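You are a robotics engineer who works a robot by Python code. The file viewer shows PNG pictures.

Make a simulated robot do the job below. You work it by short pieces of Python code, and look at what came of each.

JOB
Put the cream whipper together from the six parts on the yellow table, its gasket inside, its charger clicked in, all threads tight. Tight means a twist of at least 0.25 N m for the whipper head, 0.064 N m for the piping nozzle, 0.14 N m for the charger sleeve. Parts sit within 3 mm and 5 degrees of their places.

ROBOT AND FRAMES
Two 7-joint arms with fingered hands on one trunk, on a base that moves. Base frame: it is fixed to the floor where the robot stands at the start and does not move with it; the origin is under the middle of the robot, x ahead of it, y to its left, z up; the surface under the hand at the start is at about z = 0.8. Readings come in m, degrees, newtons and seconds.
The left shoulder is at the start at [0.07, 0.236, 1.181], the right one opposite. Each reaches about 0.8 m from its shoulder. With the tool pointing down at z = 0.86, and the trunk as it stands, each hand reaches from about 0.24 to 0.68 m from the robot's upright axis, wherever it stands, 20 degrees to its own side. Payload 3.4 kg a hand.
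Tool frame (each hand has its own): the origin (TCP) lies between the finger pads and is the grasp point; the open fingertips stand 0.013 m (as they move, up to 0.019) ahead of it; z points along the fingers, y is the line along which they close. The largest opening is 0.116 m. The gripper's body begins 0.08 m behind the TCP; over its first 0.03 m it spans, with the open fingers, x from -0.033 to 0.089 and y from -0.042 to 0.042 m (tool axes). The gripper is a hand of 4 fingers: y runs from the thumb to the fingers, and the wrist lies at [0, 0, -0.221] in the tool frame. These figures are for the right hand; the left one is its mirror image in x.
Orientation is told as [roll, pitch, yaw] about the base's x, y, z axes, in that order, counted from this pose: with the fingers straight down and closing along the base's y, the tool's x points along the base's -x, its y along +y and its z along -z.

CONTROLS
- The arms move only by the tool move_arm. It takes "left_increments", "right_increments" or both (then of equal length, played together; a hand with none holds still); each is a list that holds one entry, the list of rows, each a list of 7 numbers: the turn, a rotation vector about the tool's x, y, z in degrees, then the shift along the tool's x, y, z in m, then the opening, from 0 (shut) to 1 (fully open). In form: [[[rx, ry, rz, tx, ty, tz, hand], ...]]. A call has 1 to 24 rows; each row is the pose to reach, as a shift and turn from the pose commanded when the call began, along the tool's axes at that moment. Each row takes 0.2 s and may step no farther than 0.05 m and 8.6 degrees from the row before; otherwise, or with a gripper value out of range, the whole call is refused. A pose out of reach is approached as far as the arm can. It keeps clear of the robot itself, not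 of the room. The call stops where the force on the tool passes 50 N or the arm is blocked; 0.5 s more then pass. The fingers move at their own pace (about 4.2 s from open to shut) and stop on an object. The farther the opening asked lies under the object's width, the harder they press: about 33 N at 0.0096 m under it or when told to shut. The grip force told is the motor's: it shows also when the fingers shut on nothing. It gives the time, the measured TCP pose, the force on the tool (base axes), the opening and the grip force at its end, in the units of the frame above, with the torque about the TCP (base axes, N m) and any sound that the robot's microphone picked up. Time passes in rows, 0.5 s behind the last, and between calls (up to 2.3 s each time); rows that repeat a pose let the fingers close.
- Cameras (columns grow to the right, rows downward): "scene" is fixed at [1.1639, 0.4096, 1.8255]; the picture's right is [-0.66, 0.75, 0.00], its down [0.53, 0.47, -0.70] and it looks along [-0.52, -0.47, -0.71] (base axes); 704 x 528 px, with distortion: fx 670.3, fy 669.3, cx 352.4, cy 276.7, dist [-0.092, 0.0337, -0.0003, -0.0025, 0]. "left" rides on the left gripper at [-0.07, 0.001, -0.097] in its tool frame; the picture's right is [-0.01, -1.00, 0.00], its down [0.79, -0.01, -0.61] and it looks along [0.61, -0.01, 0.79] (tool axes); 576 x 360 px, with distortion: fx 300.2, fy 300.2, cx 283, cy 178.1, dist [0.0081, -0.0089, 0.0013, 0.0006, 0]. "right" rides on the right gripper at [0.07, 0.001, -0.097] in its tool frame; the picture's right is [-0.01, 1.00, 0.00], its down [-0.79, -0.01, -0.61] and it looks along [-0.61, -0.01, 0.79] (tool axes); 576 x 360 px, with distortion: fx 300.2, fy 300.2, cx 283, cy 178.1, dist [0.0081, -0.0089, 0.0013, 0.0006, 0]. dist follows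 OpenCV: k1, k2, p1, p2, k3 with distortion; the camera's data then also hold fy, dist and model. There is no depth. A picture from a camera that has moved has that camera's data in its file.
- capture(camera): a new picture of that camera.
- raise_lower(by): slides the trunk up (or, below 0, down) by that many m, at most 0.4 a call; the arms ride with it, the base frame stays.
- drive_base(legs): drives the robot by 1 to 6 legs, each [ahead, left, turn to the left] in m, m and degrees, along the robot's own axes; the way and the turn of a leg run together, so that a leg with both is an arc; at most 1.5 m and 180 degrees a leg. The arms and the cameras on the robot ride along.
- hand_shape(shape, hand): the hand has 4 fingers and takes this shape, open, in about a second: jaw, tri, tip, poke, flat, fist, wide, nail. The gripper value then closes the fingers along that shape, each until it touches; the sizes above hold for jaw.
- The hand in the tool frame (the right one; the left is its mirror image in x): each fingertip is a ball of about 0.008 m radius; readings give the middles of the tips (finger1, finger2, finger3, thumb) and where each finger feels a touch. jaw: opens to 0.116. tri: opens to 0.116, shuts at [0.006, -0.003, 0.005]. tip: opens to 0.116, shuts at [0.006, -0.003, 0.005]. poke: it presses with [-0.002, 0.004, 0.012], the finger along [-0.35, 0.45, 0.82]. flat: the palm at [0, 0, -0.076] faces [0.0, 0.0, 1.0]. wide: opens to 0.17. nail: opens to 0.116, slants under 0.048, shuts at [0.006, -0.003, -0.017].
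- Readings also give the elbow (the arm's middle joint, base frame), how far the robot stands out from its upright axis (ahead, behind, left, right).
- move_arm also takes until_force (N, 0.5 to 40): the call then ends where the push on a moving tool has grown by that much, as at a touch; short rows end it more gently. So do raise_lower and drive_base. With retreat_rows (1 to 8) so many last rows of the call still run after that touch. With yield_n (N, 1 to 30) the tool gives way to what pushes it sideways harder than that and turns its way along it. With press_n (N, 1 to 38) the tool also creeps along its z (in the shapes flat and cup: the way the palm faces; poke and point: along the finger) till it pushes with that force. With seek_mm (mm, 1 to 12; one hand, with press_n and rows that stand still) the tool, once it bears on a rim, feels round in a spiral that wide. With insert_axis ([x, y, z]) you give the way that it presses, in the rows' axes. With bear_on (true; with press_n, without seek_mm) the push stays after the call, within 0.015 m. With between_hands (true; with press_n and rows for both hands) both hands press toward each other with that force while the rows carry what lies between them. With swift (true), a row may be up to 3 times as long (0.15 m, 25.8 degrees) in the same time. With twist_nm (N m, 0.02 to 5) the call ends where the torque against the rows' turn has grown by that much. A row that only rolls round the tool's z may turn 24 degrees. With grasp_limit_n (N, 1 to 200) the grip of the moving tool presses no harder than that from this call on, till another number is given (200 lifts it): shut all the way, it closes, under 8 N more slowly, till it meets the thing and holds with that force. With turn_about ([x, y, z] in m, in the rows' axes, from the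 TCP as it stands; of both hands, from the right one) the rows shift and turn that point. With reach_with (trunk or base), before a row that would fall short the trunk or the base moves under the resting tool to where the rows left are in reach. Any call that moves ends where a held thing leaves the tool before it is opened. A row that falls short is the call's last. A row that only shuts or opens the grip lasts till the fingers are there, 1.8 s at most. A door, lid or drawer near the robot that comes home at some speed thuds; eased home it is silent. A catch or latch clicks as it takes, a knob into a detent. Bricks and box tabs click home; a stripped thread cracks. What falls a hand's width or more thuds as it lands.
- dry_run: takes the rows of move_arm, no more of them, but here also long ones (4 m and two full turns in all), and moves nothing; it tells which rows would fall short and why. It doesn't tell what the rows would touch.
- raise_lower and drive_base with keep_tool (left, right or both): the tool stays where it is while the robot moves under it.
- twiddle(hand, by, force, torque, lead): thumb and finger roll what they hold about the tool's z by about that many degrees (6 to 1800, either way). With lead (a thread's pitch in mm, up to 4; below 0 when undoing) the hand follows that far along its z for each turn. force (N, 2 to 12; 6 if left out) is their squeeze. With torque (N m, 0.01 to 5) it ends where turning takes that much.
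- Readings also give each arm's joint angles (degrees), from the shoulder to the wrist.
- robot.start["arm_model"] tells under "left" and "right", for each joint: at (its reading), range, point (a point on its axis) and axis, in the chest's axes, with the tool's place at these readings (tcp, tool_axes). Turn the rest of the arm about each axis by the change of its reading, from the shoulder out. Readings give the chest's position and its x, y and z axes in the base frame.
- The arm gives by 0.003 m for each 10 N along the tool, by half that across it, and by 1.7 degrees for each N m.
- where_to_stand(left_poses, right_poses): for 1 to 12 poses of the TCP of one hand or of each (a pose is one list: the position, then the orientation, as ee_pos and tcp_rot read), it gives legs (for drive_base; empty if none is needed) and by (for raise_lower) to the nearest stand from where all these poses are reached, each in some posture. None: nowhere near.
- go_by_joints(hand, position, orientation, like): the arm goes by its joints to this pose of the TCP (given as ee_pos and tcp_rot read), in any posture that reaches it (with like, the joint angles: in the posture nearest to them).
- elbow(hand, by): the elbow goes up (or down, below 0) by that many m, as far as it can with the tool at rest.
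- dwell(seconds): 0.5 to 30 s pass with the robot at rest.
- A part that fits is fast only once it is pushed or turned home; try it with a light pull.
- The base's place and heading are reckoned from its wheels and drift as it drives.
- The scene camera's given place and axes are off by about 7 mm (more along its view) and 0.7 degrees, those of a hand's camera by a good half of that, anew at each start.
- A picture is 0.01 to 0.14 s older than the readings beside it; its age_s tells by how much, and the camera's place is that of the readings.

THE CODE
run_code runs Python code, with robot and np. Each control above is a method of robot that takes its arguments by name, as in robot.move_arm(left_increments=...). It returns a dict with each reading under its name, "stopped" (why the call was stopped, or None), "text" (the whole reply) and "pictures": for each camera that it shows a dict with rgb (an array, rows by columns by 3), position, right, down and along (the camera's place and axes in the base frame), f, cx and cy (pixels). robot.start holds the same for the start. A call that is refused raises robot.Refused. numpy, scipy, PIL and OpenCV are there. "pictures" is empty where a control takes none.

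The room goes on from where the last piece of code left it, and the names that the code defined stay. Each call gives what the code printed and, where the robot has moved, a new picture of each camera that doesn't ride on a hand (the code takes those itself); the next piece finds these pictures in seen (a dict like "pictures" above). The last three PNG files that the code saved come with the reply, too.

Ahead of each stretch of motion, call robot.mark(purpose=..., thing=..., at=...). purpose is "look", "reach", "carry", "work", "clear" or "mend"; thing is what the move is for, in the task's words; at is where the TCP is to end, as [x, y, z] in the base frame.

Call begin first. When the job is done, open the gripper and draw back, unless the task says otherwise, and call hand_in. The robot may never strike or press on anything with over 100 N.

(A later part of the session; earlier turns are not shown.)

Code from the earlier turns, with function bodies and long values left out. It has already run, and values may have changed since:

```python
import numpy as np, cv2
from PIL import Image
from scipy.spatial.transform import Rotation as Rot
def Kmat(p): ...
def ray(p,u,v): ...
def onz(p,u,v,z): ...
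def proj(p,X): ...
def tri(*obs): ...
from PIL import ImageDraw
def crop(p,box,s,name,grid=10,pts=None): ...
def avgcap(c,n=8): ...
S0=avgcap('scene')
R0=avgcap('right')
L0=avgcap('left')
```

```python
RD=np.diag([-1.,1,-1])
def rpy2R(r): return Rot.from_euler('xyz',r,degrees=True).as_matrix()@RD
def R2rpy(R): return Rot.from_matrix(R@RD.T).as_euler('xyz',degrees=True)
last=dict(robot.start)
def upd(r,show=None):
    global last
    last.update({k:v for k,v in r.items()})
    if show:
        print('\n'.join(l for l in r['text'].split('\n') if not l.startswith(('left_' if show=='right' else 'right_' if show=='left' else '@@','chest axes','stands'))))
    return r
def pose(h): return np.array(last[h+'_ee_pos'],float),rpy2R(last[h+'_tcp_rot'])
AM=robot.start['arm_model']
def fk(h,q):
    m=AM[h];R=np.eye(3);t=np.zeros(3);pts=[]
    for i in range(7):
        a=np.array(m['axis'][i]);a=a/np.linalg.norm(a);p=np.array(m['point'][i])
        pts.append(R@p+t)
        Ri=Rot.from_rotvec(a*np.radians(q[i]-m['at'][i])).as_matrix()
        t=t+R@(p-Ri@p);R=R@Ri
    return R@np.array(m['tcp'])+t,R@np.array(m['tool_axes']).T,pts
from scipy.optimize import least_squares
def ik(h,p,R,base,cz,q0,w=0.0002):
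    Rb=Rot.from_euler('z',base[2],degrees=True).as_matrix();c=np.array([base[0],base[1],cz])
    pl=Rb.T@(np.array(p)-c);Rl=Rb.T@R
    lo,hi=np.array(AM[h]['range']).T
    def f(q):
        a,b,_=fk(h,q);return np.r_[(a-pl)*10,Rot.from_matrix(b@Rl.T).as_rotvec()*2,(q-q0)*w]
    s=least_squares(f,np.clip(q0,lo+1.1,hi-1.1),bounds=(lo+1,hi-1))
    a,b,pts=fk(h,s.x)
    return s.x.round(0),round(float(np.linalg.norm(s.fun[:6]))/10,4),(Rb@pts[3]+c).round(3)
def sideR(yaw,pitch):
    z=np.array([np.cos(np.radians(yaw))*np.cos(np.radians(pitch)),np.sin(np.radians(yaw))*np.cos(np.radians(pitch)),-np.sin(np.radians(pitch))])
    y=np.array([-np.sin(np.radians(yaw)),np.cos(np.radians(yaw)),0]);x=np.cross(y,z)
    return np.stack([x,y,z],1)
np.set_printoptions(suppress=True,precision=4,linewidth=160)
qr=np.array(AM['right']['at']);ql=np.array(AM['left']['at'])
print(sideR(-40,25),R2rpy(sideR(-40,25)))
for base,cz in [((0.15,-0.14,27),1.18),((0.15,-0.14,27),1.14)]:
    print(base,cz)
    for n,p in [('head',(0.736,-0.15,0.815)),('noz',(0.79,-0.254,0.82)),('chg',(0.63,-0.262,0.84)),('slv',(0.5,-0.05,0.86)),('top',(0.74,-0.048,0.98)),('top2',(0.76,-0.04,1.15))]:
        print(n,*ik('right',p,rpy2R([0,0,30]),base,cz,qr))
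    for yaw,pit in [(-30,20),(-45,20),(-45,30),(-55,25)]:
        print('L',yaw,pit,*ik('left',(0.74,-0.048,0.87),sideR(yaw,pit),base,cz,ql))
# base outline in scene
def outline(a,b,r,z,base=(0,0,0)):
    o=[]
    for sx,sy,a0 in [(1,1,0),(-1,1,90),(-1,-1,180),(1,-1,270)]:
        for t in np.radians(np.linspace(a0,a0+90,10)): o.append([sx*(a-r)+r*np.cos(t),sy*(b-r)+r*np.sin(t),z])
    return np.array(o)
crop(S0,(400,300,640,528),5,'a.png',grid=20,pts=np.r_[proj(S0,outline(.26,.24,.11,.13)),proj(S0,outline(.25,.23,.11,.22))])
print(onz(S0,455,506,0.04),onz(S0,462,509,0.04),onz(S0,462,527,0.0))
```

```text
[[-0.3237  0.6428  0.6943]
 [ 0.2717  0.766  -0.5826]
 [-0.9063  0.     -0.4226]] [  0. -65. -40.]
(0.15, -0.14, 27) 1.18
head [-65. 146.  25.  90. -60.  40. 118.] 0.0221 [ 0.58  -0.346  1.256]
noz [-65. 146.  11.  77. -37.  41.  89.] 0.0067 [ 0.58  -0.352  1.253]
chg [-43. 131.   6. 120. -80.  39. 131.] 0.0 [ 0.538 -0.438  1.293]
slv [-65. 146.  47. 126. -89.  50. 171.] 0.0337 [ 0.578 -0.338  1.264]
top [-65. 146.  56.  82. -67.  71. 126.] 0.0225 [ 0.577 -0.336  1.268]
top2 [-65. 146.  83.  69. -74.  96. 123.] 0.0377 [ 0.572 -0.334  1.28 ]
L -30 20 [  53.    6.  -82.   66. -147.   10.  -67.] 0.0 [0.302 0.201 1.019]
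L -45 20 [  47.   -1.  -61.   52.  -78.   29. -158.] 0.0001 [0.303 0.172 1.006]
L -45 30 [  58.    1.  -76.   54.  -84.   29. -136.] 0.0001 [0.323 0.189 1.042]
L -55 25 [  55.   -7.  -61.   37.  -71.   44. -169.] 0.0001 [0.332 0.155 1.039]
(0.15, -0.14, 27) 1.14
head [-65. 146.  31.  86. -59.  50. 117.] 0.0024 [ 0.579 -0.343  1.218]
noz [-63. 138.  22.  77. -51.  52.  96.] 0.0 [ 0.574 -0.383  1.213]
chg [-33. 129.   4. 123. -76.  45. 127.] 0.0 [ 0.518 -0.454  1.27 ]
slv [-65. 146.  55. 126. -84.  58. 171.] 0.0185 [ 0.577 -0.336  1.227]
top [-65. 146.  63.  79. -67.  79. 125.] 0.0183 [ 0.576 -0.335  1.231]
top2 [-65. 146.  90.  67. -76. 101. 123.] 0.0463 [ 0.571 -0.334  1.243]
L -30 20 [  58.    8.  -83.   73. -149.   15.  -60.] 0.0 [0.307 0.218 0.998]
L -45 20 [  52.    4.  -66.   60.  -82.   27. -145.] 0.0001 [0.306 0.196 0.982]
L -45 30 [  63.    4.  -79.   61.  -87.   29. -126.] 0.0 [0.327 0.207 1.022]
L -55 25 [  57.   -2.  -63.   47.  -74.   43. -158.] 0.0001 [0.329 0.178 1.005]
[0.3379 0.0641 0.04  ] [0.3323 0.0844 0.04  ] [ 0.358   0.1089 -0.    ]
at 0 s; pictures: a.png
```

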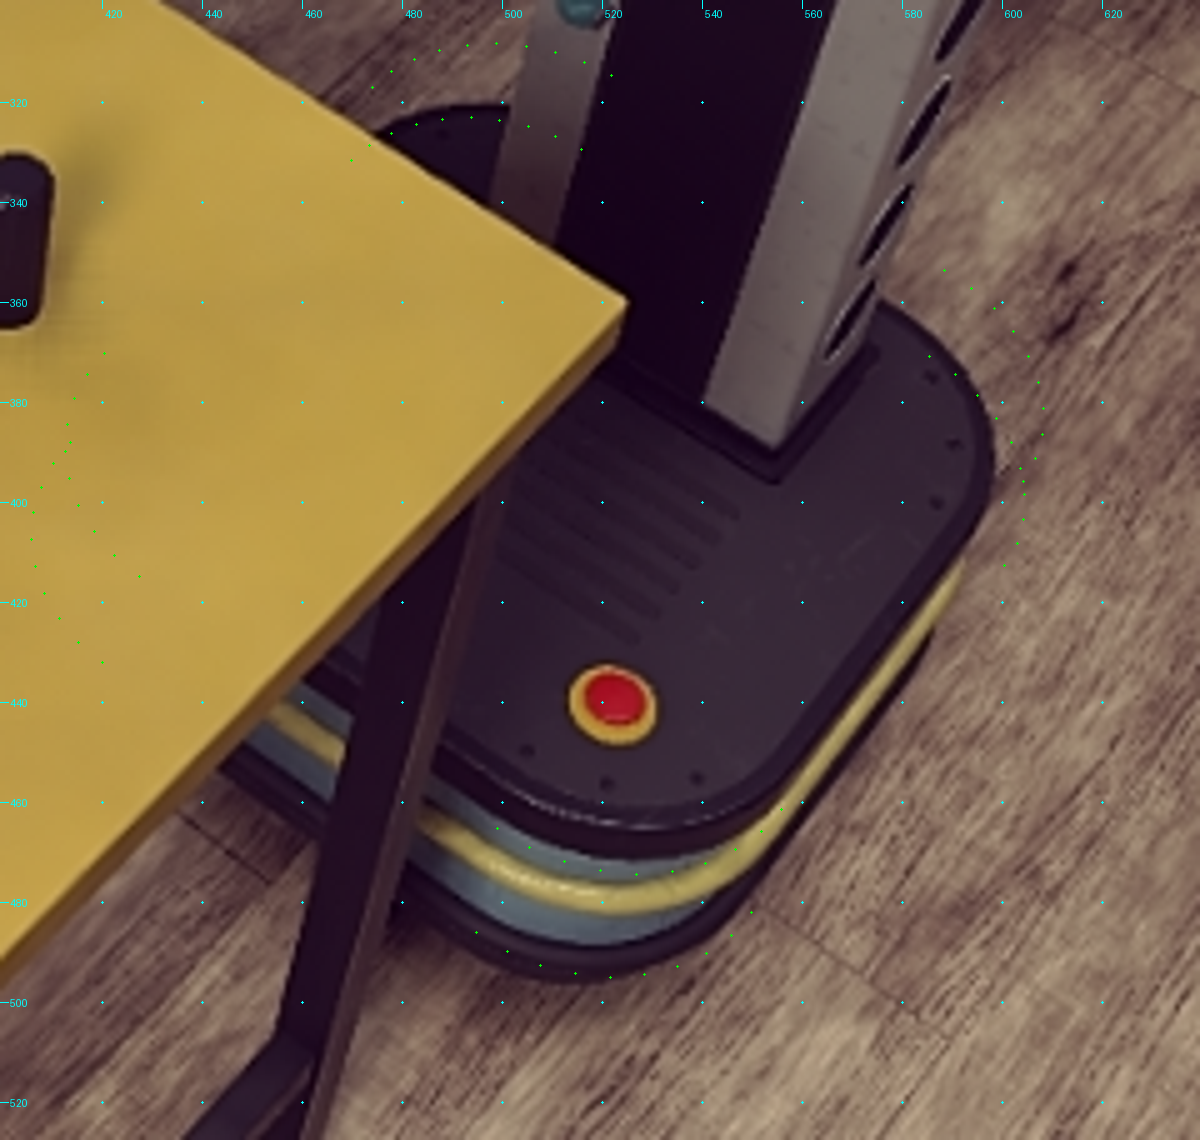

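```python
def clear(base,a=.263,b=.24,r=.09):
    c,s=np.cos(np.radians(base[2])),np.sin(np.radians(base[2]));out=[]
    for ys in [(0.075,0.125),(-0.39,-0.34)]:
        m=9
        for x in np.linspace(.355,.41,4):
            for y in np.linspace(*ys,4):
                dx,dy=x-base[0],y-base[1];l=np.abs([c*dx+s*dy,-s*dx+c*dy])-[a-r,b-r]
                m=min(m,np.linalg.norm(np.maximum(l,0))+min(max(l),0)-r)
        out.append(round(m,3))
    return out
for b in [(0.15,-0.14,27),(0.13,-0.14,27),(0.12,-0.13,30),(0.13,-0.13,30),(0.12,-0.12,27),(0.12,-0.12,32)]:
    print(b,clear(b),np.min([clear(np.array(b)*t) for t in np.linspace(0,1,20)],0))
rng=np.random.default_rng(0)
for seed in [(106,27,85,90,75,102,25),(106,27,-85,90,-75,102,25),(106,27,85,90,-75,102,25),(106,27,-85,90,75,102,25)]:
    print(seed,*ik('right',(0.437,-0.272,0.92),rpy2R([0,0,0]),(0,0,0),1.18,np.array(seed)))
```

```text
(0.15, -0.14, 27) [np.float64(0.017), np.float64(0.031)] [0.017 0.031]
(0.13, -0.14, 27) [np.float64(0.035), np.float64(0.04)] [0.035 0.04 ]
(0.12, -0.13, 30) [np.float64(0.043), np.float64(0.059)] [0.043 0.059]
(0.13, -0.13, 30) [np.float64(0.034), np.float64(0.054)] [0.034 0.054]
(0.12, -0.12, 27) [np.float64(0.035), np.float64(0.063)] [0.035 0.063]
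(0.12, -0.12, 32) [np.float64(0.04), np.float64(0.071)] [0.04  0.071]
(106, 27, 85, 90, 75, 102, 25) [128. -22. 146. 104.  59.  57.  37.] 0.0357 [ 0.286 -0.148  1.323]
(106, 27, -85, 90, -75, 102, 25) [ 90.  65. -97. 111. -92.  83. 137.] 0.0 [ 0.209 -0.471  1.177]
(106, 27, 85, 90, -75, 102, 25) [128. -22. 146. 104.  59.  57.  37.] 0.0357 [ 0.286 -0.148  1.322]
(106, 27, -85, 90, 75, 102, 25) [ 19. -22.  16. 117. 147. 114.  60.] 0.054 [ 0.178 -0.14   0.947]
at 0 s; pictures: none, as the robot has not moved
```

```python
qg=np.array([95,40,-90,90,-85,95,100.])
for base,cz in [((0.125,-0.135,28),1.18),((0.125,-0.135,28),1.14),((0.125,-0.13,31),1.16)]:
    print(base,cz,clear(base))
    for n,p in [('head',(0.736,-0.15,0.815)),('noz',(0.79,-0.254,0.82)),('chg',(0.63,-0.262,0.84)),('slv',(0.5,-0.05,0.86)),('top',(0.74,-0.048,0.98)),('top2',(0.76,-0.04,1.15))]:
        print(n,*ik('right',p,rpy2R([0,0,30]),base,cz,qg))
    for yaw,pit in [(-30,20),(-40,20),(-40,25),(-50,20)]:
        print('L',yaw,pit,*ik('left',(0.74,-0.048,0.87),sideR(yaw,pit),base,cz,ql))
```

```text
(0.125, -0.135, 28) 1.18 [np.float64(0.039), np.float64(0.049)]
head [ 77.  47. -97.  76. -94.  72. 118.] 0.0 [ 0.557 -0.378  1.132]
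noz [ 77.  55. -96.  65. -90.  72.  99.] 0.0 [ 0.547 -0.412  1.137]
chg [  81.   80. -102.  115. -101.   72.  125.] 0.0 [ 0.484 -0.51   1.162]
slv [  77.   40.  -96.  118. -105.   82.  167.] 0.0 [ 0.563 -0.345  1.129]
top [ 93.  32. -92.  65. -88.  91. 121.] 0.0 [ 0.569 -0.301  1.194]
top2 [109.  14. -89.  31. -85. 109. 106.] 0.0 [ 0.54  -0.226  1.271]
L -30 20 [  60.   -2.  -91.   53. -131.    3.  -73.] 0.0 [0.3   0.182 1.045]
L -40 20 [  50.   -8.  -61.   42.  -78.   25. -160.] 0.0001 [0.291 0.149 1.019]
L -40 25 [  55.   -7.  -70.   43.  -81.   25. -146.] 0.0001 [0.3   0.159 1.035]
L -50 20 [  50.  -16.  -40.   31.  -89.   43. -171.] 0.0095 [0.304 0.125 1.032]
(0.125, -0.135, 28) 1.14 [np.float64(0.039), np.float64(0.049)]
head [ 81.  50. -96.  79. -93.  77. 118.] 0.0 [ 0.557 -0.386  1.108]
noz [ 81.  57. -96.  69. -90.  76. 100.] 0.0 [ 0.545 -0.421  1.112]
chg [ 85.  82. -99. 118. -97.  78. 125.] 0.0 [ 0.477 -0.517  1.13 ]
slv [ 83.  41. -94. 120. -99.  85. 168.] 0.0 [ 0.566 -0.346  1.112]
top [ 97.  31. -90.  64. -86.  95. 121.] 0.0 [ 0.568 -0.298  1.171]
top2 [113.   4. -91.  12. -85. 112.  96.] 0.0042 [ 0.513 -0.185  1.249]
L -30 20 [  63.    1.  -88.   61. -138.    9.  -66.] 0.0 [0.3   0.199 1.017]
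L -40 20 [  55.   -3.  -68.   52.  -83.   23. -143.] 0.0001 [0.294 0.178 0.993]
L -40 25 [  61.   -2.  -76.   52.  -86.   23. -131.] 0.0001 [0.304 0.185 1.013]
L -50 20 [  57.  -10.  -58.   35.  -70.   40. -168.] 0.0001 [0.31  0.15  1.008]
(0.125, -0.13, 31) 1.16 [np.float64(0.04), np.float64(0.058)]
head [ 79.  55. -97.  82. -94.  74. 119.] 0.0 [ 0.562 -0.385  1.124]
noz [ 79.  63. -97.  71. -89.  73. 100.] 0.0 [ 0.549 -0.418  1.13 ]
chg [  83.   88. -102.  119. -100.   74.  124.] 0.0 [ 0.477 -0.51   1.15 ]
slv [  80.   46.  -95.  123. -103.   83.  169.] 0.0 [ 0.572 -0.343  1.122]
top [ 95.  39. -91.  71. -87.  94. 123.] 0.0 [ 0.578 -0.305  1.181]
top2 [111.  21. -89.  38. -84. 111. 109.] 0.0 [ 0.553 -0.233  1.258]
L -30 20 [  65.   -7.  -96.   51. -126.    3.  -71.] 0.0 [0.3   0.18  1.045]
L -40 20 [  53.  -13.  -63.   39.  -77.   26. -158.] 0.0001 [0.289 0.147 1.013]
L -40 25 [  58.  -12.  -71.   40.  -81.   26. -145.] 0.0001 [0.297 0.154 1.028]
L -50 20 [  53.  -20.  -40.   27.  -89.   43. -171.] 0.0098 [0.302 0.122 1.029]
at 0 s; pictures: none, as the robot has not moved
```

```python
views={}
def snap(name,h='right',n=6):
    p=avgcap(h,n);p['tcp'],p['R']=pose(h);p['tips']=np.array(last[h+'_fingertips']);views[name]=p;return p
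R0['tcp'],R0['R']=pose('right');R0['tips']=np.array(last['right_fingertips']);views['r0']=R0
def save(p,name,s=2): Image.fromarray(p['rgb']).resize((p['rgb'].shape[1]*s,p['rgb'].shape[0]*s),Image.BICUBIC).save(name)
robot.mark(purpose='reach',thing='gasket',at=[0.436,-0.272,0.81])
r=upd(robot.go_by_joints(hand='right',position=[0.436,-0.272,0.92],orientation=[0,0,0],like=[90,65,-97,111,-92,83,137]),'right')
R1=snap('r1');save(R1,'a.png')
```

```text
t: 3.8
right_ee_pos: [0.4357, -0.2716, 0.9194]
right_tcp_rot: [0.2, -0.1, 0.1]
right_contact_force: [0.8, 0.0, -0.3]
right_ft_torque: [0.03, 0.02, 0.0]
right_finger_gap: 0.1157
right_grip_force: 0.1
right_shape: jaw
right_fingertips: [[0.0188, 0.0661, 0.0049], [-0.0195, 0.066, 0.0048], [-0.0189, -0.0665, 0.0057], [0.0194, -0.066, 0.0052]]
right_joint angles: [87.2, 66.1, -93.7, 113.2, -93.6, 84.4, 137.4]
right_elbow: [0.2076, -0.4734, 1.1712]
trunk travel left (down, up): [-0.687, 0.253]
robot x, y, heading: [0.001, -0.0014, 0.1]
chest position: [0.0027, 0.0, 1.1811]
at 4 s; pictures: scene, a.png
```

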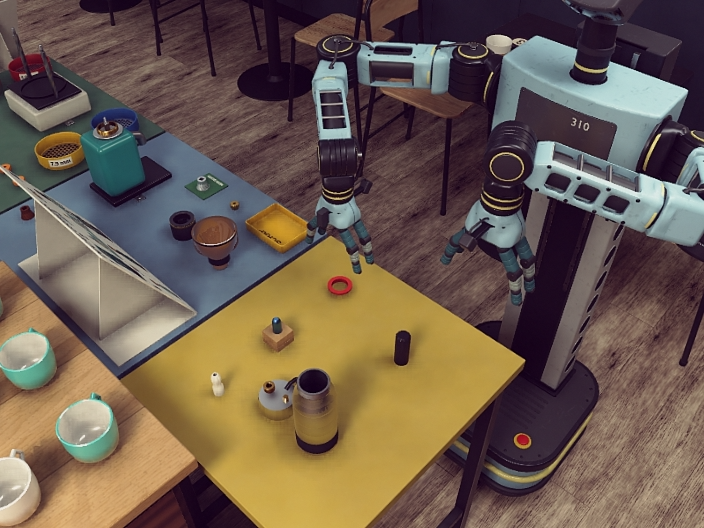

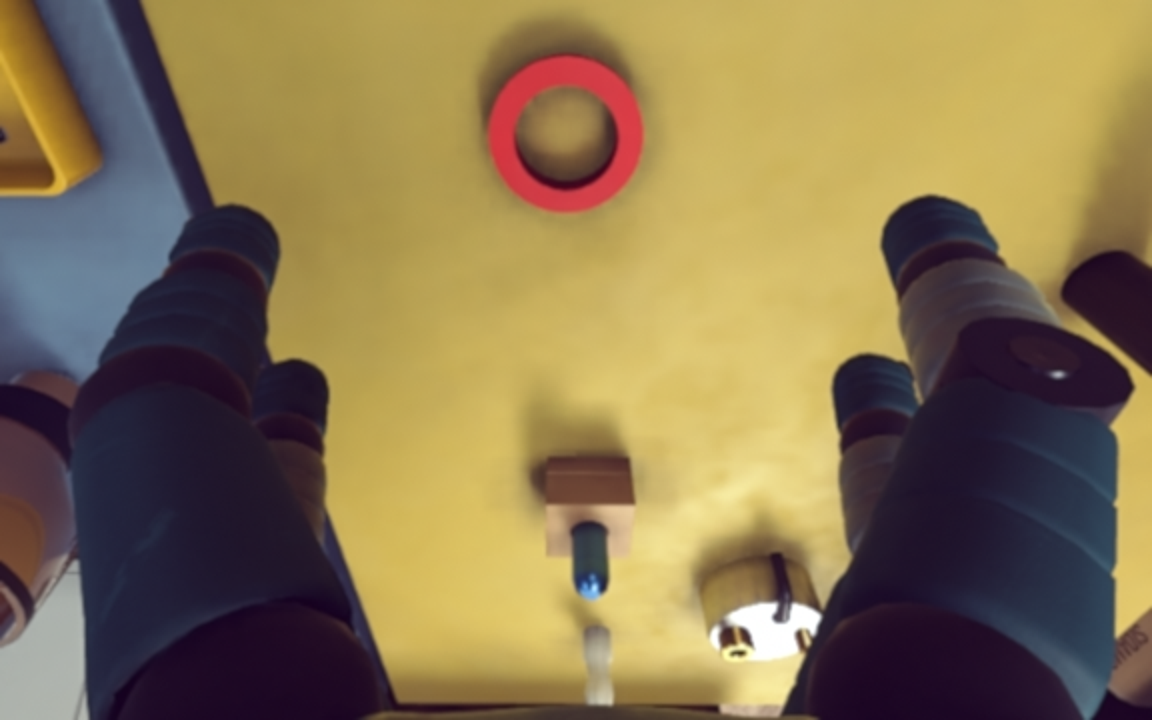

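```python
def camtool(p):
    Rc=np.stack([p['right'],p['down'],p['along']],1)
    return p['R'].T@(p['position']-p['tcp']),p['R'].T@Rc
for v in (R0,R1): print(camtool(v))
ct0=np.mean([camtool(v)[0] for v in (R0,R1)],0);cR0=Rot.from_matrix([camtool(v)[1] for v in (R0,R1)]).mean().as_matrix()
def cal(p,x=None):
    x=CX if x is None else x
    q=dict(p);Rc=p['R']@cR0@Rot.from_rotvec(x[3:6]).as_matrix()
    q['position']=p['tcp']+p['R']@(ct0+x[:3]);q['right'],q['down'],q['along']=Rc.T
    return q
CX=np.zeros(6)
def circ(c,r,n=60,R=np.eye(3)):
    t=np.linspace(0,2*np.pi,n,endpoint=False);return np.array(c)+np.stack([r*np.cos(t),r*np.sin(t),0*t],1)@R.T
def sph(p,c,r,n=30):
    d=c-p['position'];L=np.linalg.norm(d);d/=L;a=np.cross(d,[0.3,1,0.1]);a/=np.linalg.norm(a);b=np.cross(d,a)
    return circ(c-d*r*r/L,r*np.sqrt(1-(r/L)**2),n,np.stack([a,b,d],1))
q=cal(R1)
pts=np.concatenate([proj(q,sph(q,q['tcp']+q['R']@t,0.008)) for t in q['tips']])
crop(R1,(60,80,200,240),6,'a.png',pts=pts);crop(R1,(390,80,530,240),6,'b.png',pts=pts)
from scipy.ndimage import map_coordinates
def radial_edge(img,c,r0,r1,angs,sign=0):
    out=[]
    for a in np.radians(angs):
        rr=np.arange(r0,r1,0.1);v=map_coordinates(img,[c[1]+rr*np.sin(a),c[0]+rr*np.cos(a)],order=3)
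        g=np.convolve(np.gradient(v),np.ones(9)/9,'same');g=np.abs(g) if sign==0 else g*sign
        k=np.argmax(g);out.append([c[0]+rr[k]*np.cos(a),c[1]+rr[k]*np.sin(a)])
    return np.array(out)
def red(p): a=p['rgb'].astype(float);return a[...,0]-a[...,1]
e0=radial_edge(red(R0),(261.5,71.5),16.5,24,range(0,360,15),-1);e1=radial_edge(red(R1),(282.5,66.5),34,45,range(0,360,15),-1)
def rays(p,uv):
    n=cv2.undistortPoints(np.array(uv,float).reshape(-1,1,2),Kmat(p),np.array(p['dist'],float))[:,0]
    d=n[:,:1]*p['right']+n[:,1:]*p['down']+p['along'];return d/np.linalg.norm(d,axis=1)[:,None]
def onzs(p,uv,z):
    d=rays(p,uv);return p['position']+d*((z-p['position'][2])/d[:,2])[:,None]
def cres(p,uv,c,r): return np.linalg.norm(onzs(p,uv,c[2])[:,:2]-np.array(c[:2]),axis=1)-r
s=least_squares(lambda x:np.r_[cres(cal(R0),e0,x[:3],x[3]),cres(cal(R1),e1,x[:3],x[3])]*1000,[.436,-.272,.8,.027]);print(s.x,s.fun.std())
crop(R1,(260,215,430,360),7,'c.png')
```

```text
(array([ 0.0693, -0.0004, -0.0976]), array([[-0.0084, -0.794 , -0.6078],
       [ 1.    , -0.0058, -0.0061],
       [ 0.0014, -0.6078,  0.794 ]]))
(array([ 0.0683,  0.0002, -0.0972]), array([[-0.0098, -0.7956, -0.6057],
       [ 1.    , -0.0081, -0.0053],
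       [-0.0006, -0.6056,  0.7957]]))
[ 0.435  -0.2719  0.7998  0.0272] 0.5049507662776882
at 4 s; pictures: a.png, b.png, c.png
```

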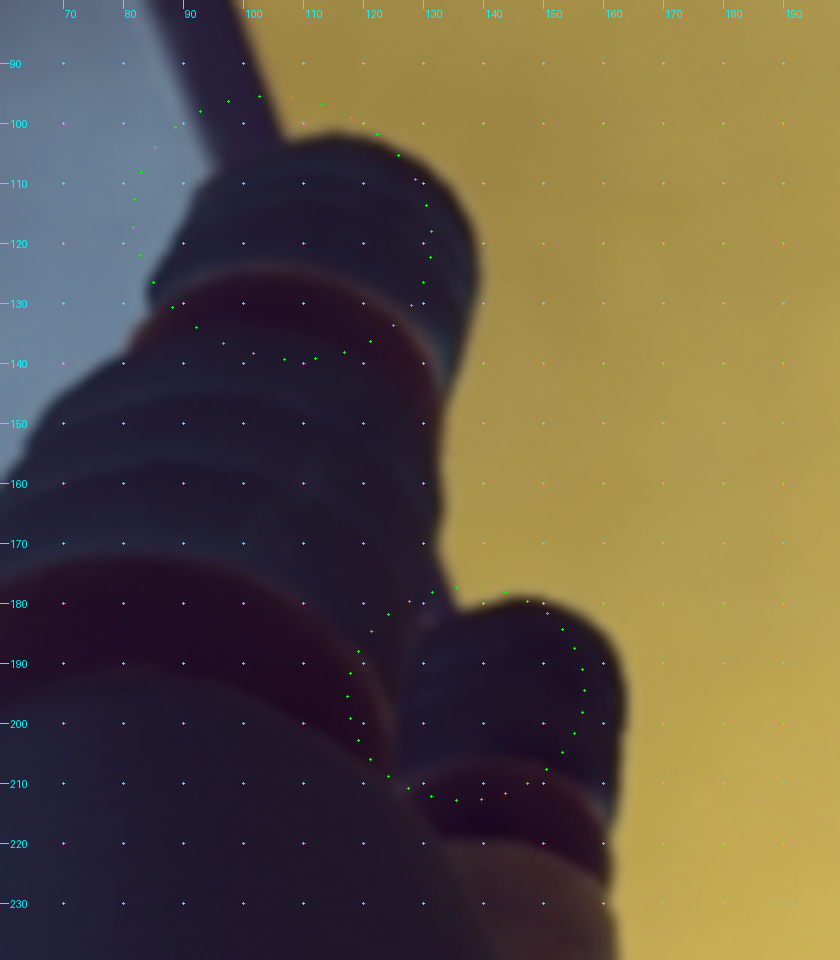

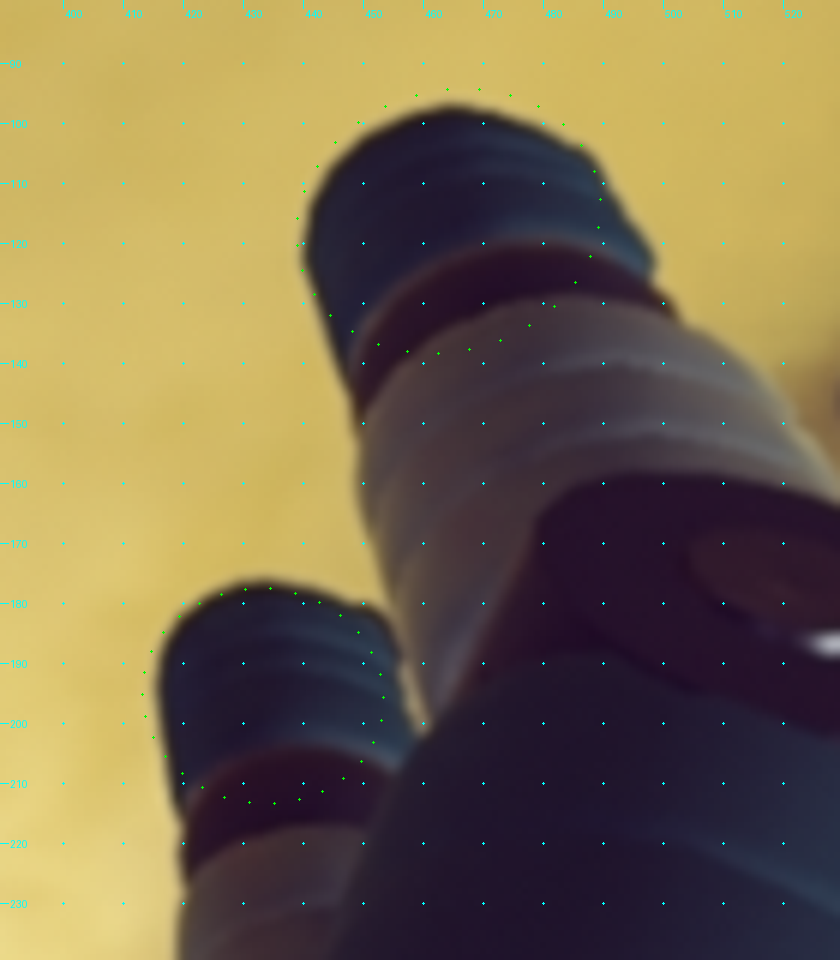

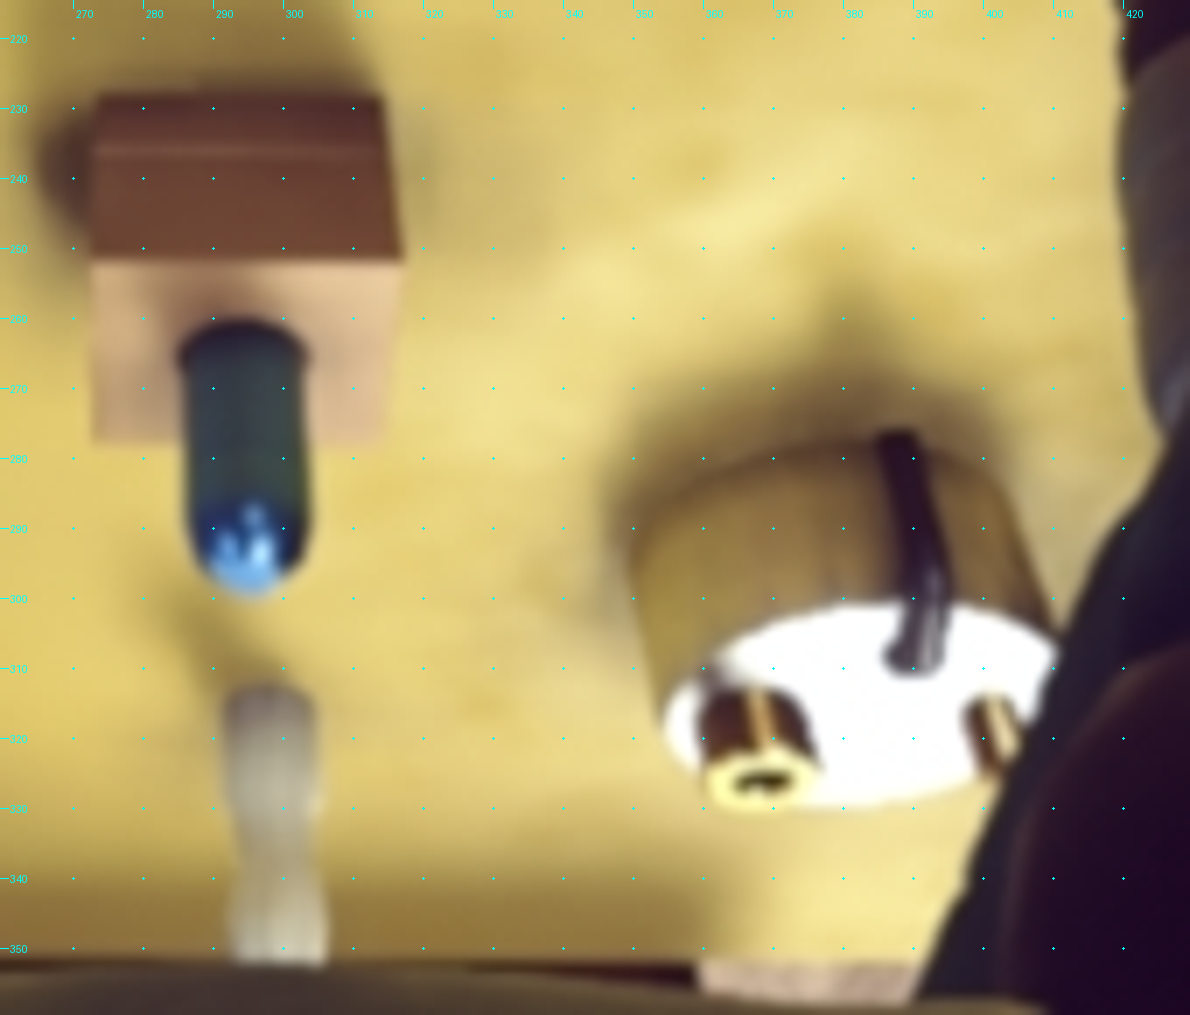

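```python
from scipy.interpolate import PchipInterpolator
GAP=0.116
cmd={h:dict(p=pose(h)[0],R=pose(h)[1],g=1.0) for h in ('left','right')}
cmd['right'].update(p=np.array([0.436,-0.272,0.92]),R=rpy2R([0,0,0]))
cmd['left'].update(R=rpy2R([0,0,0]))
def sync(h,upright=True):
    p,R=pose(h);cmd[h]['p']=p;cmd[h]['R']=rpy2R([0,0,R2rpy(R)[2]]) if upright else R
def ease(t): return 0.25*t+0.75*(3*t*t-2*t**3)
def plan(h,ps,R=None,g=None,n=None,dyaw=None,v=0.03,w=6.0,gspan=(0,1),hold=0):
    p0,R0_,g0=cmd[h]['p'],cmd[h]['R'],cmd[h]['g']
    ps=np.vstack([p0,np.atleast_2d(ps)]);g=g0 if g is None else g
    if dyaw is not None: rv=np.array([0,0,-dyaw],float)
    else: rv=np.zeros(3) if R is None else Rot.from_matrix(R0_.T@R).as_rotvec(degrees=True)
    s=np.r_[0,np.cumsum(np.linalg.norm(np.diff(ps,axis=0),axis=1)+1e-9)]
    f=PchipInterpolator(s/s[-1],ps)
    if n is None: n=int(min(24,max(2,np.ceil(s[-1]/v),np.ceil(np.linalg.norm(rv)/w))))
    rows=[]
    for i in range(1,n+1):
        e=ease(i/n);tg=np.clip((i/n-gspan[0])/(gspan[1]-gspan[0]),0,1)
        rows.append([float(x) for x in np.r_[rv*e,R0_.T@(f(e)-p0),g0+(g-g0)*tg]])
    return rows+[rows[-1]]*hold
def commit(h,row):
    c=cmd[h];c['p']=c['p']+c['R']@np.array(row[3:6]);c['R']=c['R']@Rot.from_rotvec(row[:3],degrees=True).as_matrix();c['g']=row[6]
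def run(h,rows,show=True,**kw):
    r=upd(robot.move_arm(**{h+'_increments':[rows]},**kw),h if show else None)
    commit(h,rows[-1])
    if r['stopped'] or 'press_n' in kw or 'yield_n' in kw:
        sync(h,h=='right');print('stopped:',r['stopped'])
    return r
def move(h,ps,R=None,g=None,n=None,dyaw=None,v=0.03,w=6.0,gspan=(0,1),hold=0,**kw):
    return run(h,plan(h,ps,R,g,n,dyaw,v,w,gspan,hold),**kw)
r=move('right',[0.4345,-0.2735,0.828],g=0.06/GAP,n=10)
R2=snap('r2');q=cal(R2)
pts=np.concatenate([proj(q,sph(q,q['tcp']+q['R']@t,0.008)) for t in q['tips']])
crop(R2,(140,20,440,260),4,'a.png',pts=pts,grid=20)
```

```text
t: 6.2
right_ee_pos: [0.4358, -0.2738, 0.8271]
right_tcp_rot: [0.2, -0.1, 0.1]
right_contact_force: [-0.2, 0.0, -0.4]
right_ft_torque: [0.0, -0.05, 0.01]
right_finger_gap: 0.0588
right_grip_force: 0.1
right_shape: jaw
right_fingertips: [[0.0188, 0.0371, 0.0045], [-0.0194, 0.0367, 0.0047], [-0.0189, -0.0365, 0.0046], [0.0196, -0.038, 0.005]]
right_joint angles: [77.1, 62.9, -98.1, 107.9, -102.2, 73.1, 137.3]
right_elbow: [0.2154, -0.4683, 1.1446]
right joints allow a turn about the tool's z of: [30.0, -310.0]
trunk travel left (down, up): [-0.687, 0.253]
robot x, y, heading: [0.001, -0.0014, 0.1]
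chest position: [0.0028, 0.0001, 1.1811]
at 6 s; pictures: scene, a.png
```

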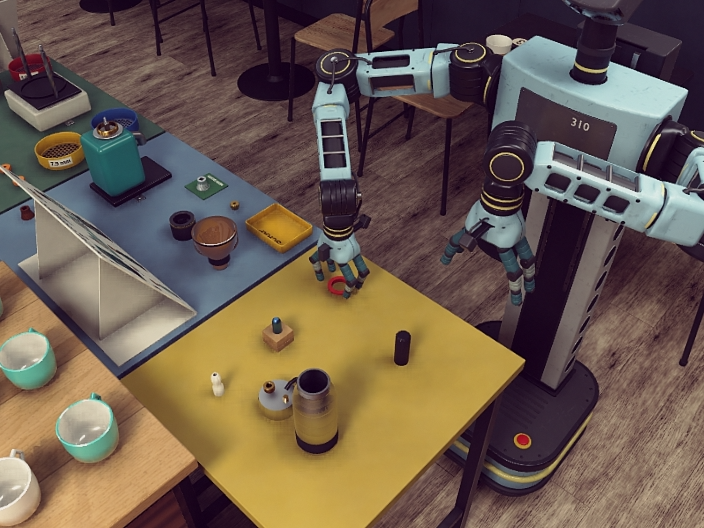

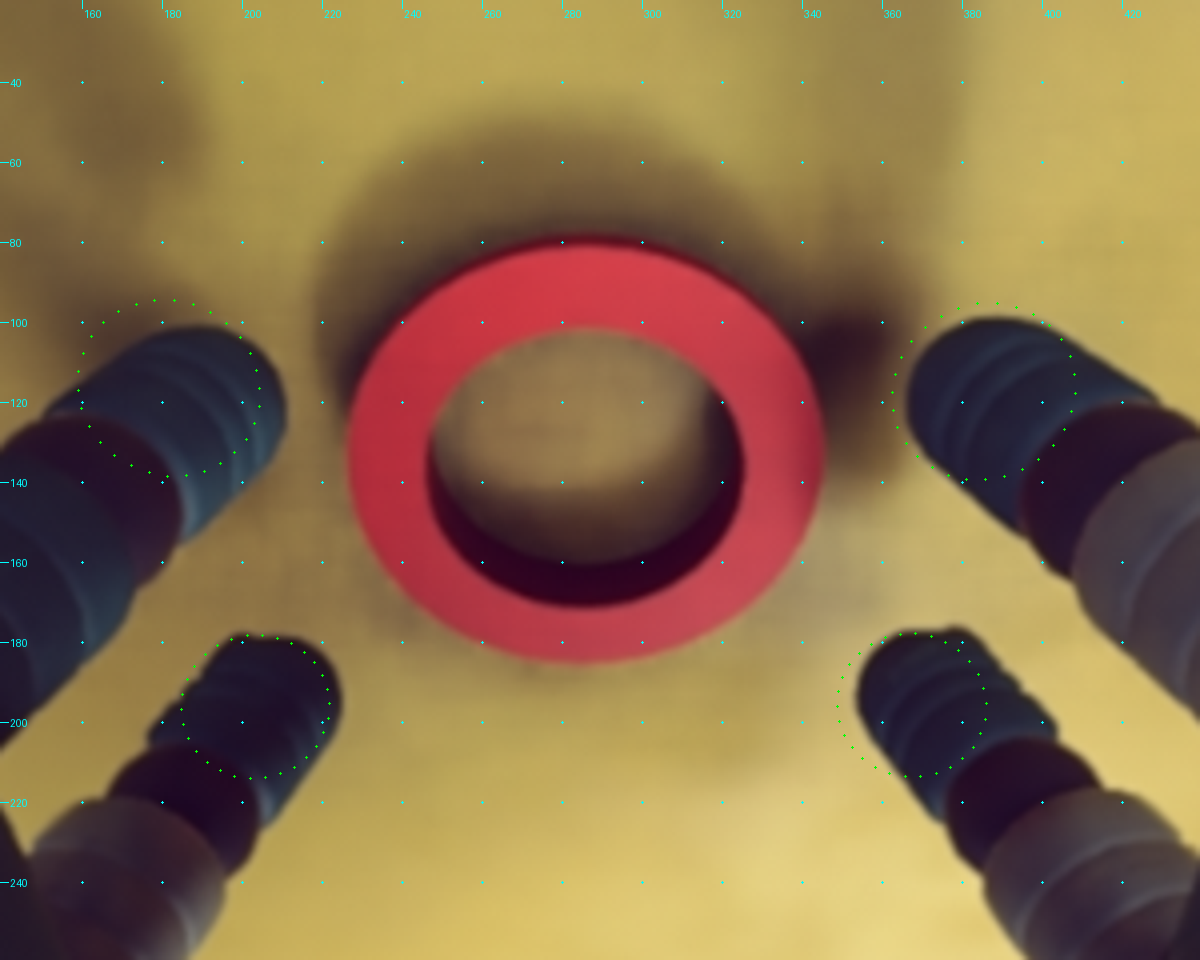

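```python
def lum(p): return p['rgb'].astype(float)[...,:2].mean(2)
def normal_edge(img,uv,w=3,sign=0,idx=None):
    # refine closed contour uv along outward normals
    t=np.roll(uv,-1,0)-np.roll(uv,1,0);nn=np.stack([t[:,1],-t[:,0]],1);nn/=np.linalg.norm(nn,axis=1)[:,None]
    if np.mean(np.sum(nn*(uv-uv.mean(0)),1))<0: nn=-nn
    out=[]
    for i in (range(len(uv)) if idx is None else idx):
        rr=np.arange(-w,w,0.1);v=map_coordinates(img,[uv[i,1]+rr*nn[i,1],uv[i,0]+rr*nn[i,0]],order=1)
        g=np.convolve(np.gradient(v),np.hanning(21),'same');g=np.abs(g) if sign==0 else g*sign
        out.append(uv[i]+rr[np.argmax(g)]*nn[i])
    return np.array(out)
def ell(c,a,b,n=36): t=np.linspace(0,2*np.pi,n,endpoint=False);return np.stack([c[0]+a*np.cos(t),c[1]+b*np.sin(t)],1)
e2=normal_edge(red(R2),ell((286,133),59.5,52.3),3,-1)
tipobs=[('r2',3,radial_edge(lum(R2),(189,122),17,27,range(-90,31,15),1)),('r2',0,radial_edge(lum(R2),(388,120),17,27,range(150,271,15),1)),
('r2',2,radial_edge(lum(R2),(208,195),13,22,range(-70,31,15),1)),('r2',1,radial_edge(lum(R2),(371,194),13,22,range(150,251,15),1)),
('r1',3,radial_edge(lum(R1),(116,124),17,29,range(-90,1,15),1)),('r1',0,radial_edge(lum(R1),(463,120),17,29,range(180,271,15),1)),
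('r1',2,radial_edge(lum(R1),(146,196),13,24,range(-80,1,15),1)),('r1',1,radial_edge(lum(R1),(434,194),13,24,range(180,261,15),1))]
def tipres(q,t,uv,r):
    d=rays(q,uv);c=q['tcp']+q['R']@t-q['position'];return np.linalg.norm(np.cross(d,c),axis=1)-r
def nomtip(v,i):
    y=np.abs(v['tips'][:,1]).mean();return np.array([[.019,y,.005],[-.019,y,.005],[-.019,-y,.005],[.019,-y,.005]][i])
def pert(v,d):
    w=dict(v);w['tcp']=v['tcp']+d[:3];w['R']=Rot.from_rotvec(d[3:]).as_matrix()@v['R'];return w
ptobs={'inlet':{'r0':(322.7,238),'r1':(368.5,326.3)},'b1':{'r0':(259,181.2),'r1':(272.3,251.7)},'b2':{'r0':(285.7,181),'r1':(317.3,252)},'b3':{'r0':(285,170),'r1':(314,228)}}
def f(x,names=('r0','r1','r2')):
    Q={n:cal(pert(views[n],x[11+6*i:17+6*i]),x[:6]) for i,n in enumerate(names)}
    res=[x[:3]/0.003,x[3:6]/0.005,(x[10:11]-0.008)/0.0005]
    for i in range(3): res+=[x[11+6*i:14+6*i]/0.0005,x[14+6*i:17+6*i]/0.0015]
    for n,e,sg in (('r0',e0,.001),('r1',e1,.0005),('r2',e2,.0003)): res.append(cres(Q[n],e,x[6:9],x[9])/sg)
    for n,i,uv in tipobs: res.append(tipres(Q[n],nomtip(views[n],i),uv,x[10])/(0.0008 if n=='r2' else 0.002))
    for k,o in ptobs.items():
        X,_=tri(*[(Q[n],*uv) for n,uv in o.items()])
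        for n,uv in o.items(): res.append((proj(Q[n],X)[0]-uv)/0.5)
    return np.concatenate(res)
x0=np.r_[np.zeros(6),.435,-.272,.8,.027,.008,np.zeros(18)]
s=least_squares(f,x0,x_scale=0.001);print(s.x[:11],s.fun.std());print(np.sqrt(np.diag(np.linalg.inv(s.jac.T@s.jac)))[:11]);print(s.x[11:].reshape(3,6))
CX=s.x[:6].copy()
for k,o in ptobs.items(): print(k,tri(*[(cal(views[n]),*uv) for n,uv in o.items()]))
q=cal(R2);zt=s.x[8]
a=onz(q,286,171.3,zt);print(a,onz(q,286,101.3,zt))
for dz in (0.006,0.008,0.01): print(dz,onz(q,286,160,zt-dz))
a=onz(q,286,80.7,zt);print(a)
for dz in (0.002,0.003,0.004): print(dz,onz(q,286,78,zt-dz))
print(camtool(R2))
```

```text
[ 0.0026 -0.0009 -0.0023 -0.005  -0.0058  0.0004  0.4318 -0.2746  0.8103  0.0265  0.0074] 0.3150992456640792
[0.0005 0.0004 0.0009 0.0025 0.0027 0.0032 0.0008 0.0004 0.0016 0.0002 0.0002]
[[ 0.0001 -0.0002  0.     -0.0005 -0.0001  0.0006]
 [ 0.0004 -0.0002  0.     -0.0001 -0.0005 -0.0006]
 [-0.0005  0.0003 -0.0001  0.0002  0.0003 -0.    ]]
inlet (array([ 0.7261, -0.1754,  0.8424]), [0.0004, 0.0004])
b1 (array([ 0.6012, -0.2865,  0.8303]), [0.0001, 0.0001])
b2 (array([ 0.5997, -0.2429,  0.8322]), [0.0002, 0.0002])
b3 (array([ 0.6009, -0.2436,  0.8   ]), [0.0005, 0.0005])
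[ 0.4501 -0.275   0.8103] [ 0.4145 -0.2748  0.8103]
0.006 [ 0.4476 -0.2749  0.8043]
0.008 [ 0.449  -0.2749  0.8023]
0.01 [ 0.4504 -0.2749  0.8003]
[ 0.406  -0.2747  0.8103]
0.002 [ 0.4056 -0.2747  0.8083]
0.003 [ 0.406  -0.2747  0.8073]
0.004 [ 0.4063 -0.2747  0.8063]
(array([ 0.07  ,  0.0014, -0.0974]), array([[-0.0106, -0.7946, -0.6071],
       [ 1.    , -0.0086, -0.0063],
       [-0.0002, -0.6071,  0.7946]]))
at 6 s; pictures: none, as the robot has not moved
```

```python
r=move('right',[0.4313,-0.2745,0.8142],g=0.049/GAP,n=5,until_force=2.5)
R3=snap('r3');q=cal(R3)
pts=np.concatenate([proj(q,sph(q,q['tcp']+q['R']@t,0.0075)) for t in q['tips']]+[proj(q,circ([0.432,-0.2747,0.8103],0.0263))])
crop(R3,(140,20,440,260),4,'a.png',pts=pts,grid=20)
```

```text
t: 7.6
right_ee_pos: [0.4306, -0.2744, 0.8137]
right_tcp_rot: [0.2, -0.1, 0.1]
right_contact_force: [-0.3, -0.1, 0.0]
right_ft_torque: [-0.02, 0.01, 0.02]
right_finger_gap: 0.0485
right_grip_force: 0.1
right_shape: jaw
right_fingertips: [[0.0187, 0.0334, 0.0045], [-0.0191, 0.0333, 0.0035], [-0.0194, -0.0329, 0.0044], [0.0196, -0.0313, 0.005]]
right_joint angles: [75.5, 63.0, -98.7, 107.8, -103.5, 71.3, 137.5]
right_elbow: [0.2171, -0.4694, 1.1404]
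right joints allow a turn about the tool's z of: [30.0, -310.0]
trunk travel left (down, up): [-0.687, 0.253]
robot x, y, heading: [0.001, -0.0014, 0.1]
chest position: [0.0027, 0.0, 1.1811]
at 8 s; pictures: scene, a.png
```

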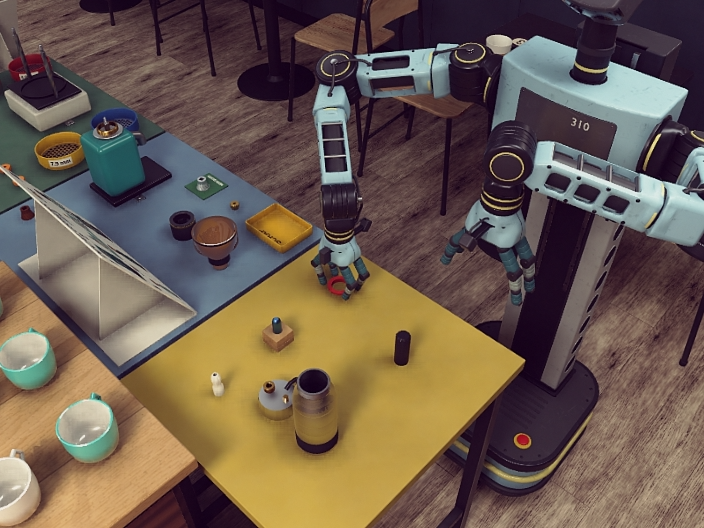

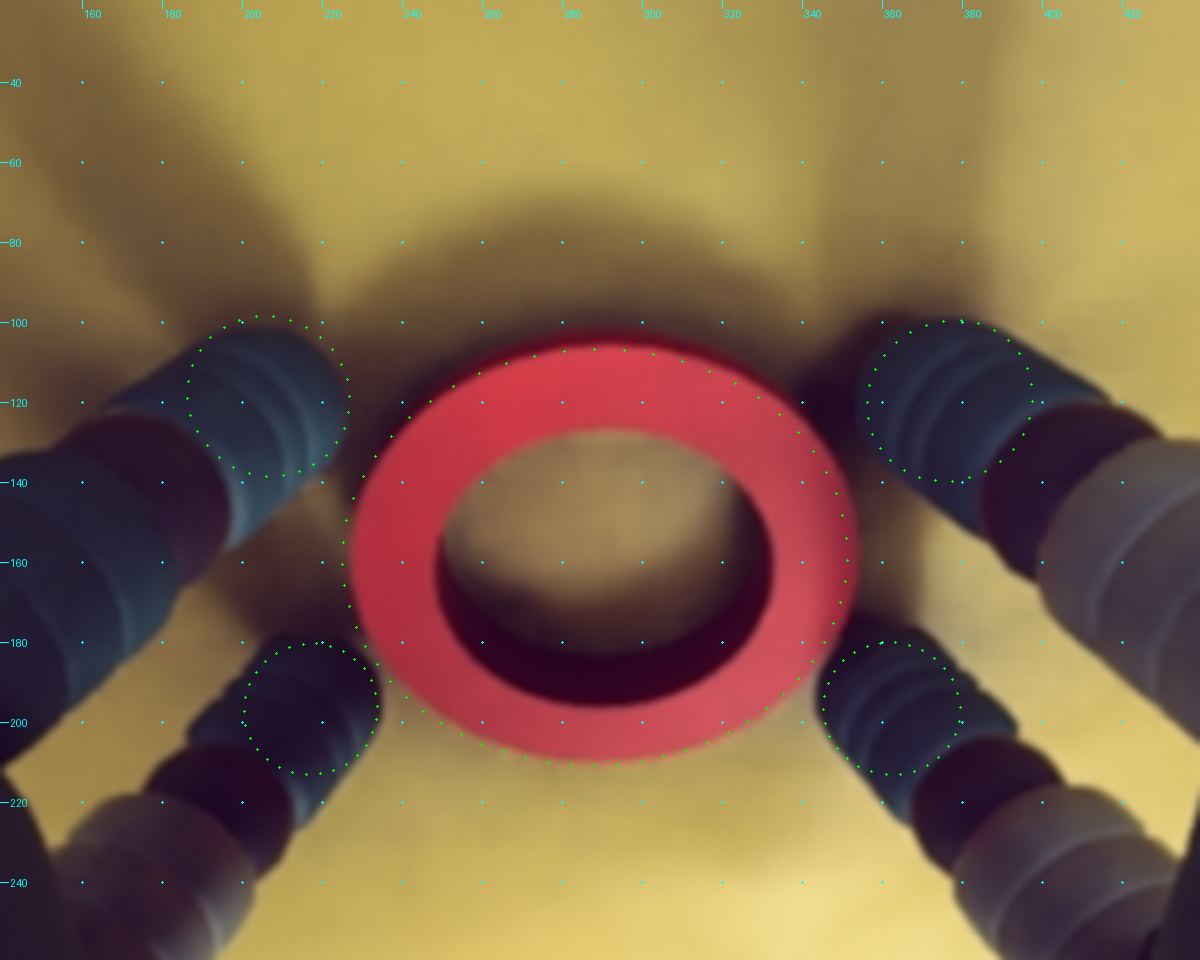

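```python
def grip(h,g,n=1,**kw): return run(h,[[0,0,0,0,0,0,g]]*n,**kw)
r=grip('right',0.0,grasp_limit_n=7)
R4=snap('r4');crop(R4,(140,20,440,260),4,'a.png',grid=20)
```

```text
t: 9.1
right_ee_pos: [0.4306, -0.2743, 0.8136]
right_tcp_rot: [0.2, -0.1, 0.1]
right_contact_force: [-0.3, 0.3, -0.1]
right_mean force: [-0.15, 0.08, 0.09]
right_ft_torque: [-0.01, 0.03, 0.0]
right_finger_gap: 0.0349
right_grip_force: 7.2
right_shape: jaw
right_fingertips: [[0.0189, 0.0254, 0.0039], [-0.0192, 0.0268, 0.0051], [-0.0189, -0.0255, 0.004], [0.0195, -0.0244, 0.0035]]
right_touch: [[0.0148, 0.0194, 0.0038], [-0.016, 0.0221, 0.0041], [-0.0154, -0.0213, 0.0044], [0.0167, -0.0193, 0.004]]
right_joint angles: [75.5, 63.0, -98.7, 107.8, -103.5, 71.3, 137.5]
right_elbow: [0.2171, -0.4694, 1.1404]
right joints allow a turn about the tool's z of: [30.0, -310.0]
trunk travel left (down, up): [-0.687, 0.253]
robot x, y, heading: [0.001, -0.0014, 0.1]
chest position: [0.0027, 0.0001, 1.1811]
at 9 s; pictures: scene, a.png
```

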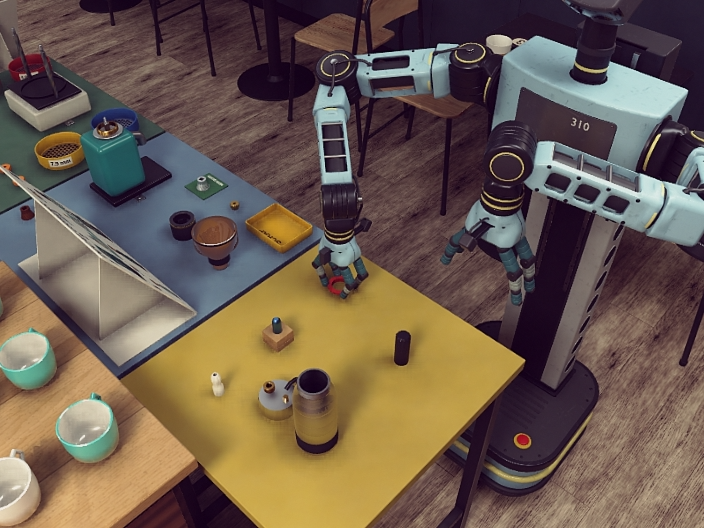

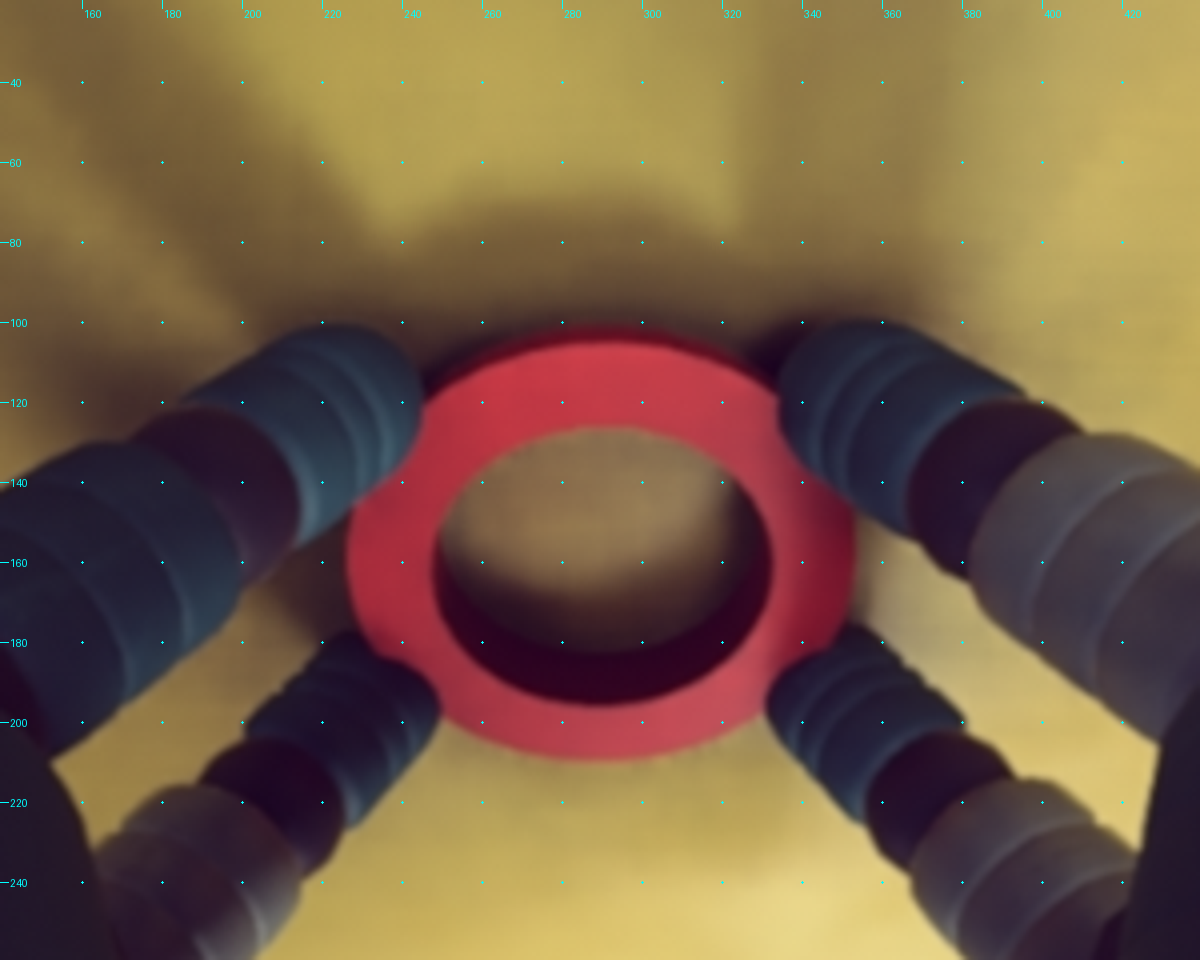

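```python
robot.mark(purpose='carry',thing='gasket',at=[0.73,-0.053,0.98])
cmd['right']['p']=np.array([0.4313,-0.2745,0.8142])
r=move('right',[[0.4313,-0.2745,0.85],[0.46,-0.26,0.97],[0.545,-0.225,1.06]],n=13)
R5=snap('r5');save(R5,'a.png')
```

```text
t: 11.3
right_ee_pos: [0.484, -0.2499, 1.0063]
right_tcp_rot: [0.2, 0.0, 0.0]
right_contact_force: [0.5, 0.4, -0.4]
right_ft_torque: [-0.01, 0.01, 0.02]
right_finger_gap: 0.013
right_grip_force: 0.1
right_shape: jaw
right_fingertips: [[0.0199, 0.0153, 0.0045], [-0.0196, 0.0144, 0.0046], [-0.0196, -0.0148, 0.0048], [0.0182, -0.0145, 0.005]]
right_joint angles: [95.9, 55.6, -88.9, 100.8, -85.6, 95.0, 135.5]
right_elbow: [0.2482, -0.4471, 1.1988]
right joints allow a turn about the tool's z of: [30.0, -300.0]
trunk travel left (down, up): [-0.687, 0.253]
robot x, y, heading: [0.001, -0.0014, 0.1]
chest position: [0.0024, -0.0007, 1.1808]
heard: thud
stopped in row 9 (right hand): the held thing left the tool; the commanded pose is now the measured one
stopped: stopped in row 9 (right hand): the held thing left the tool; the commanded pose is now the measured one
at 12 s; pictures: scene, a.png
```

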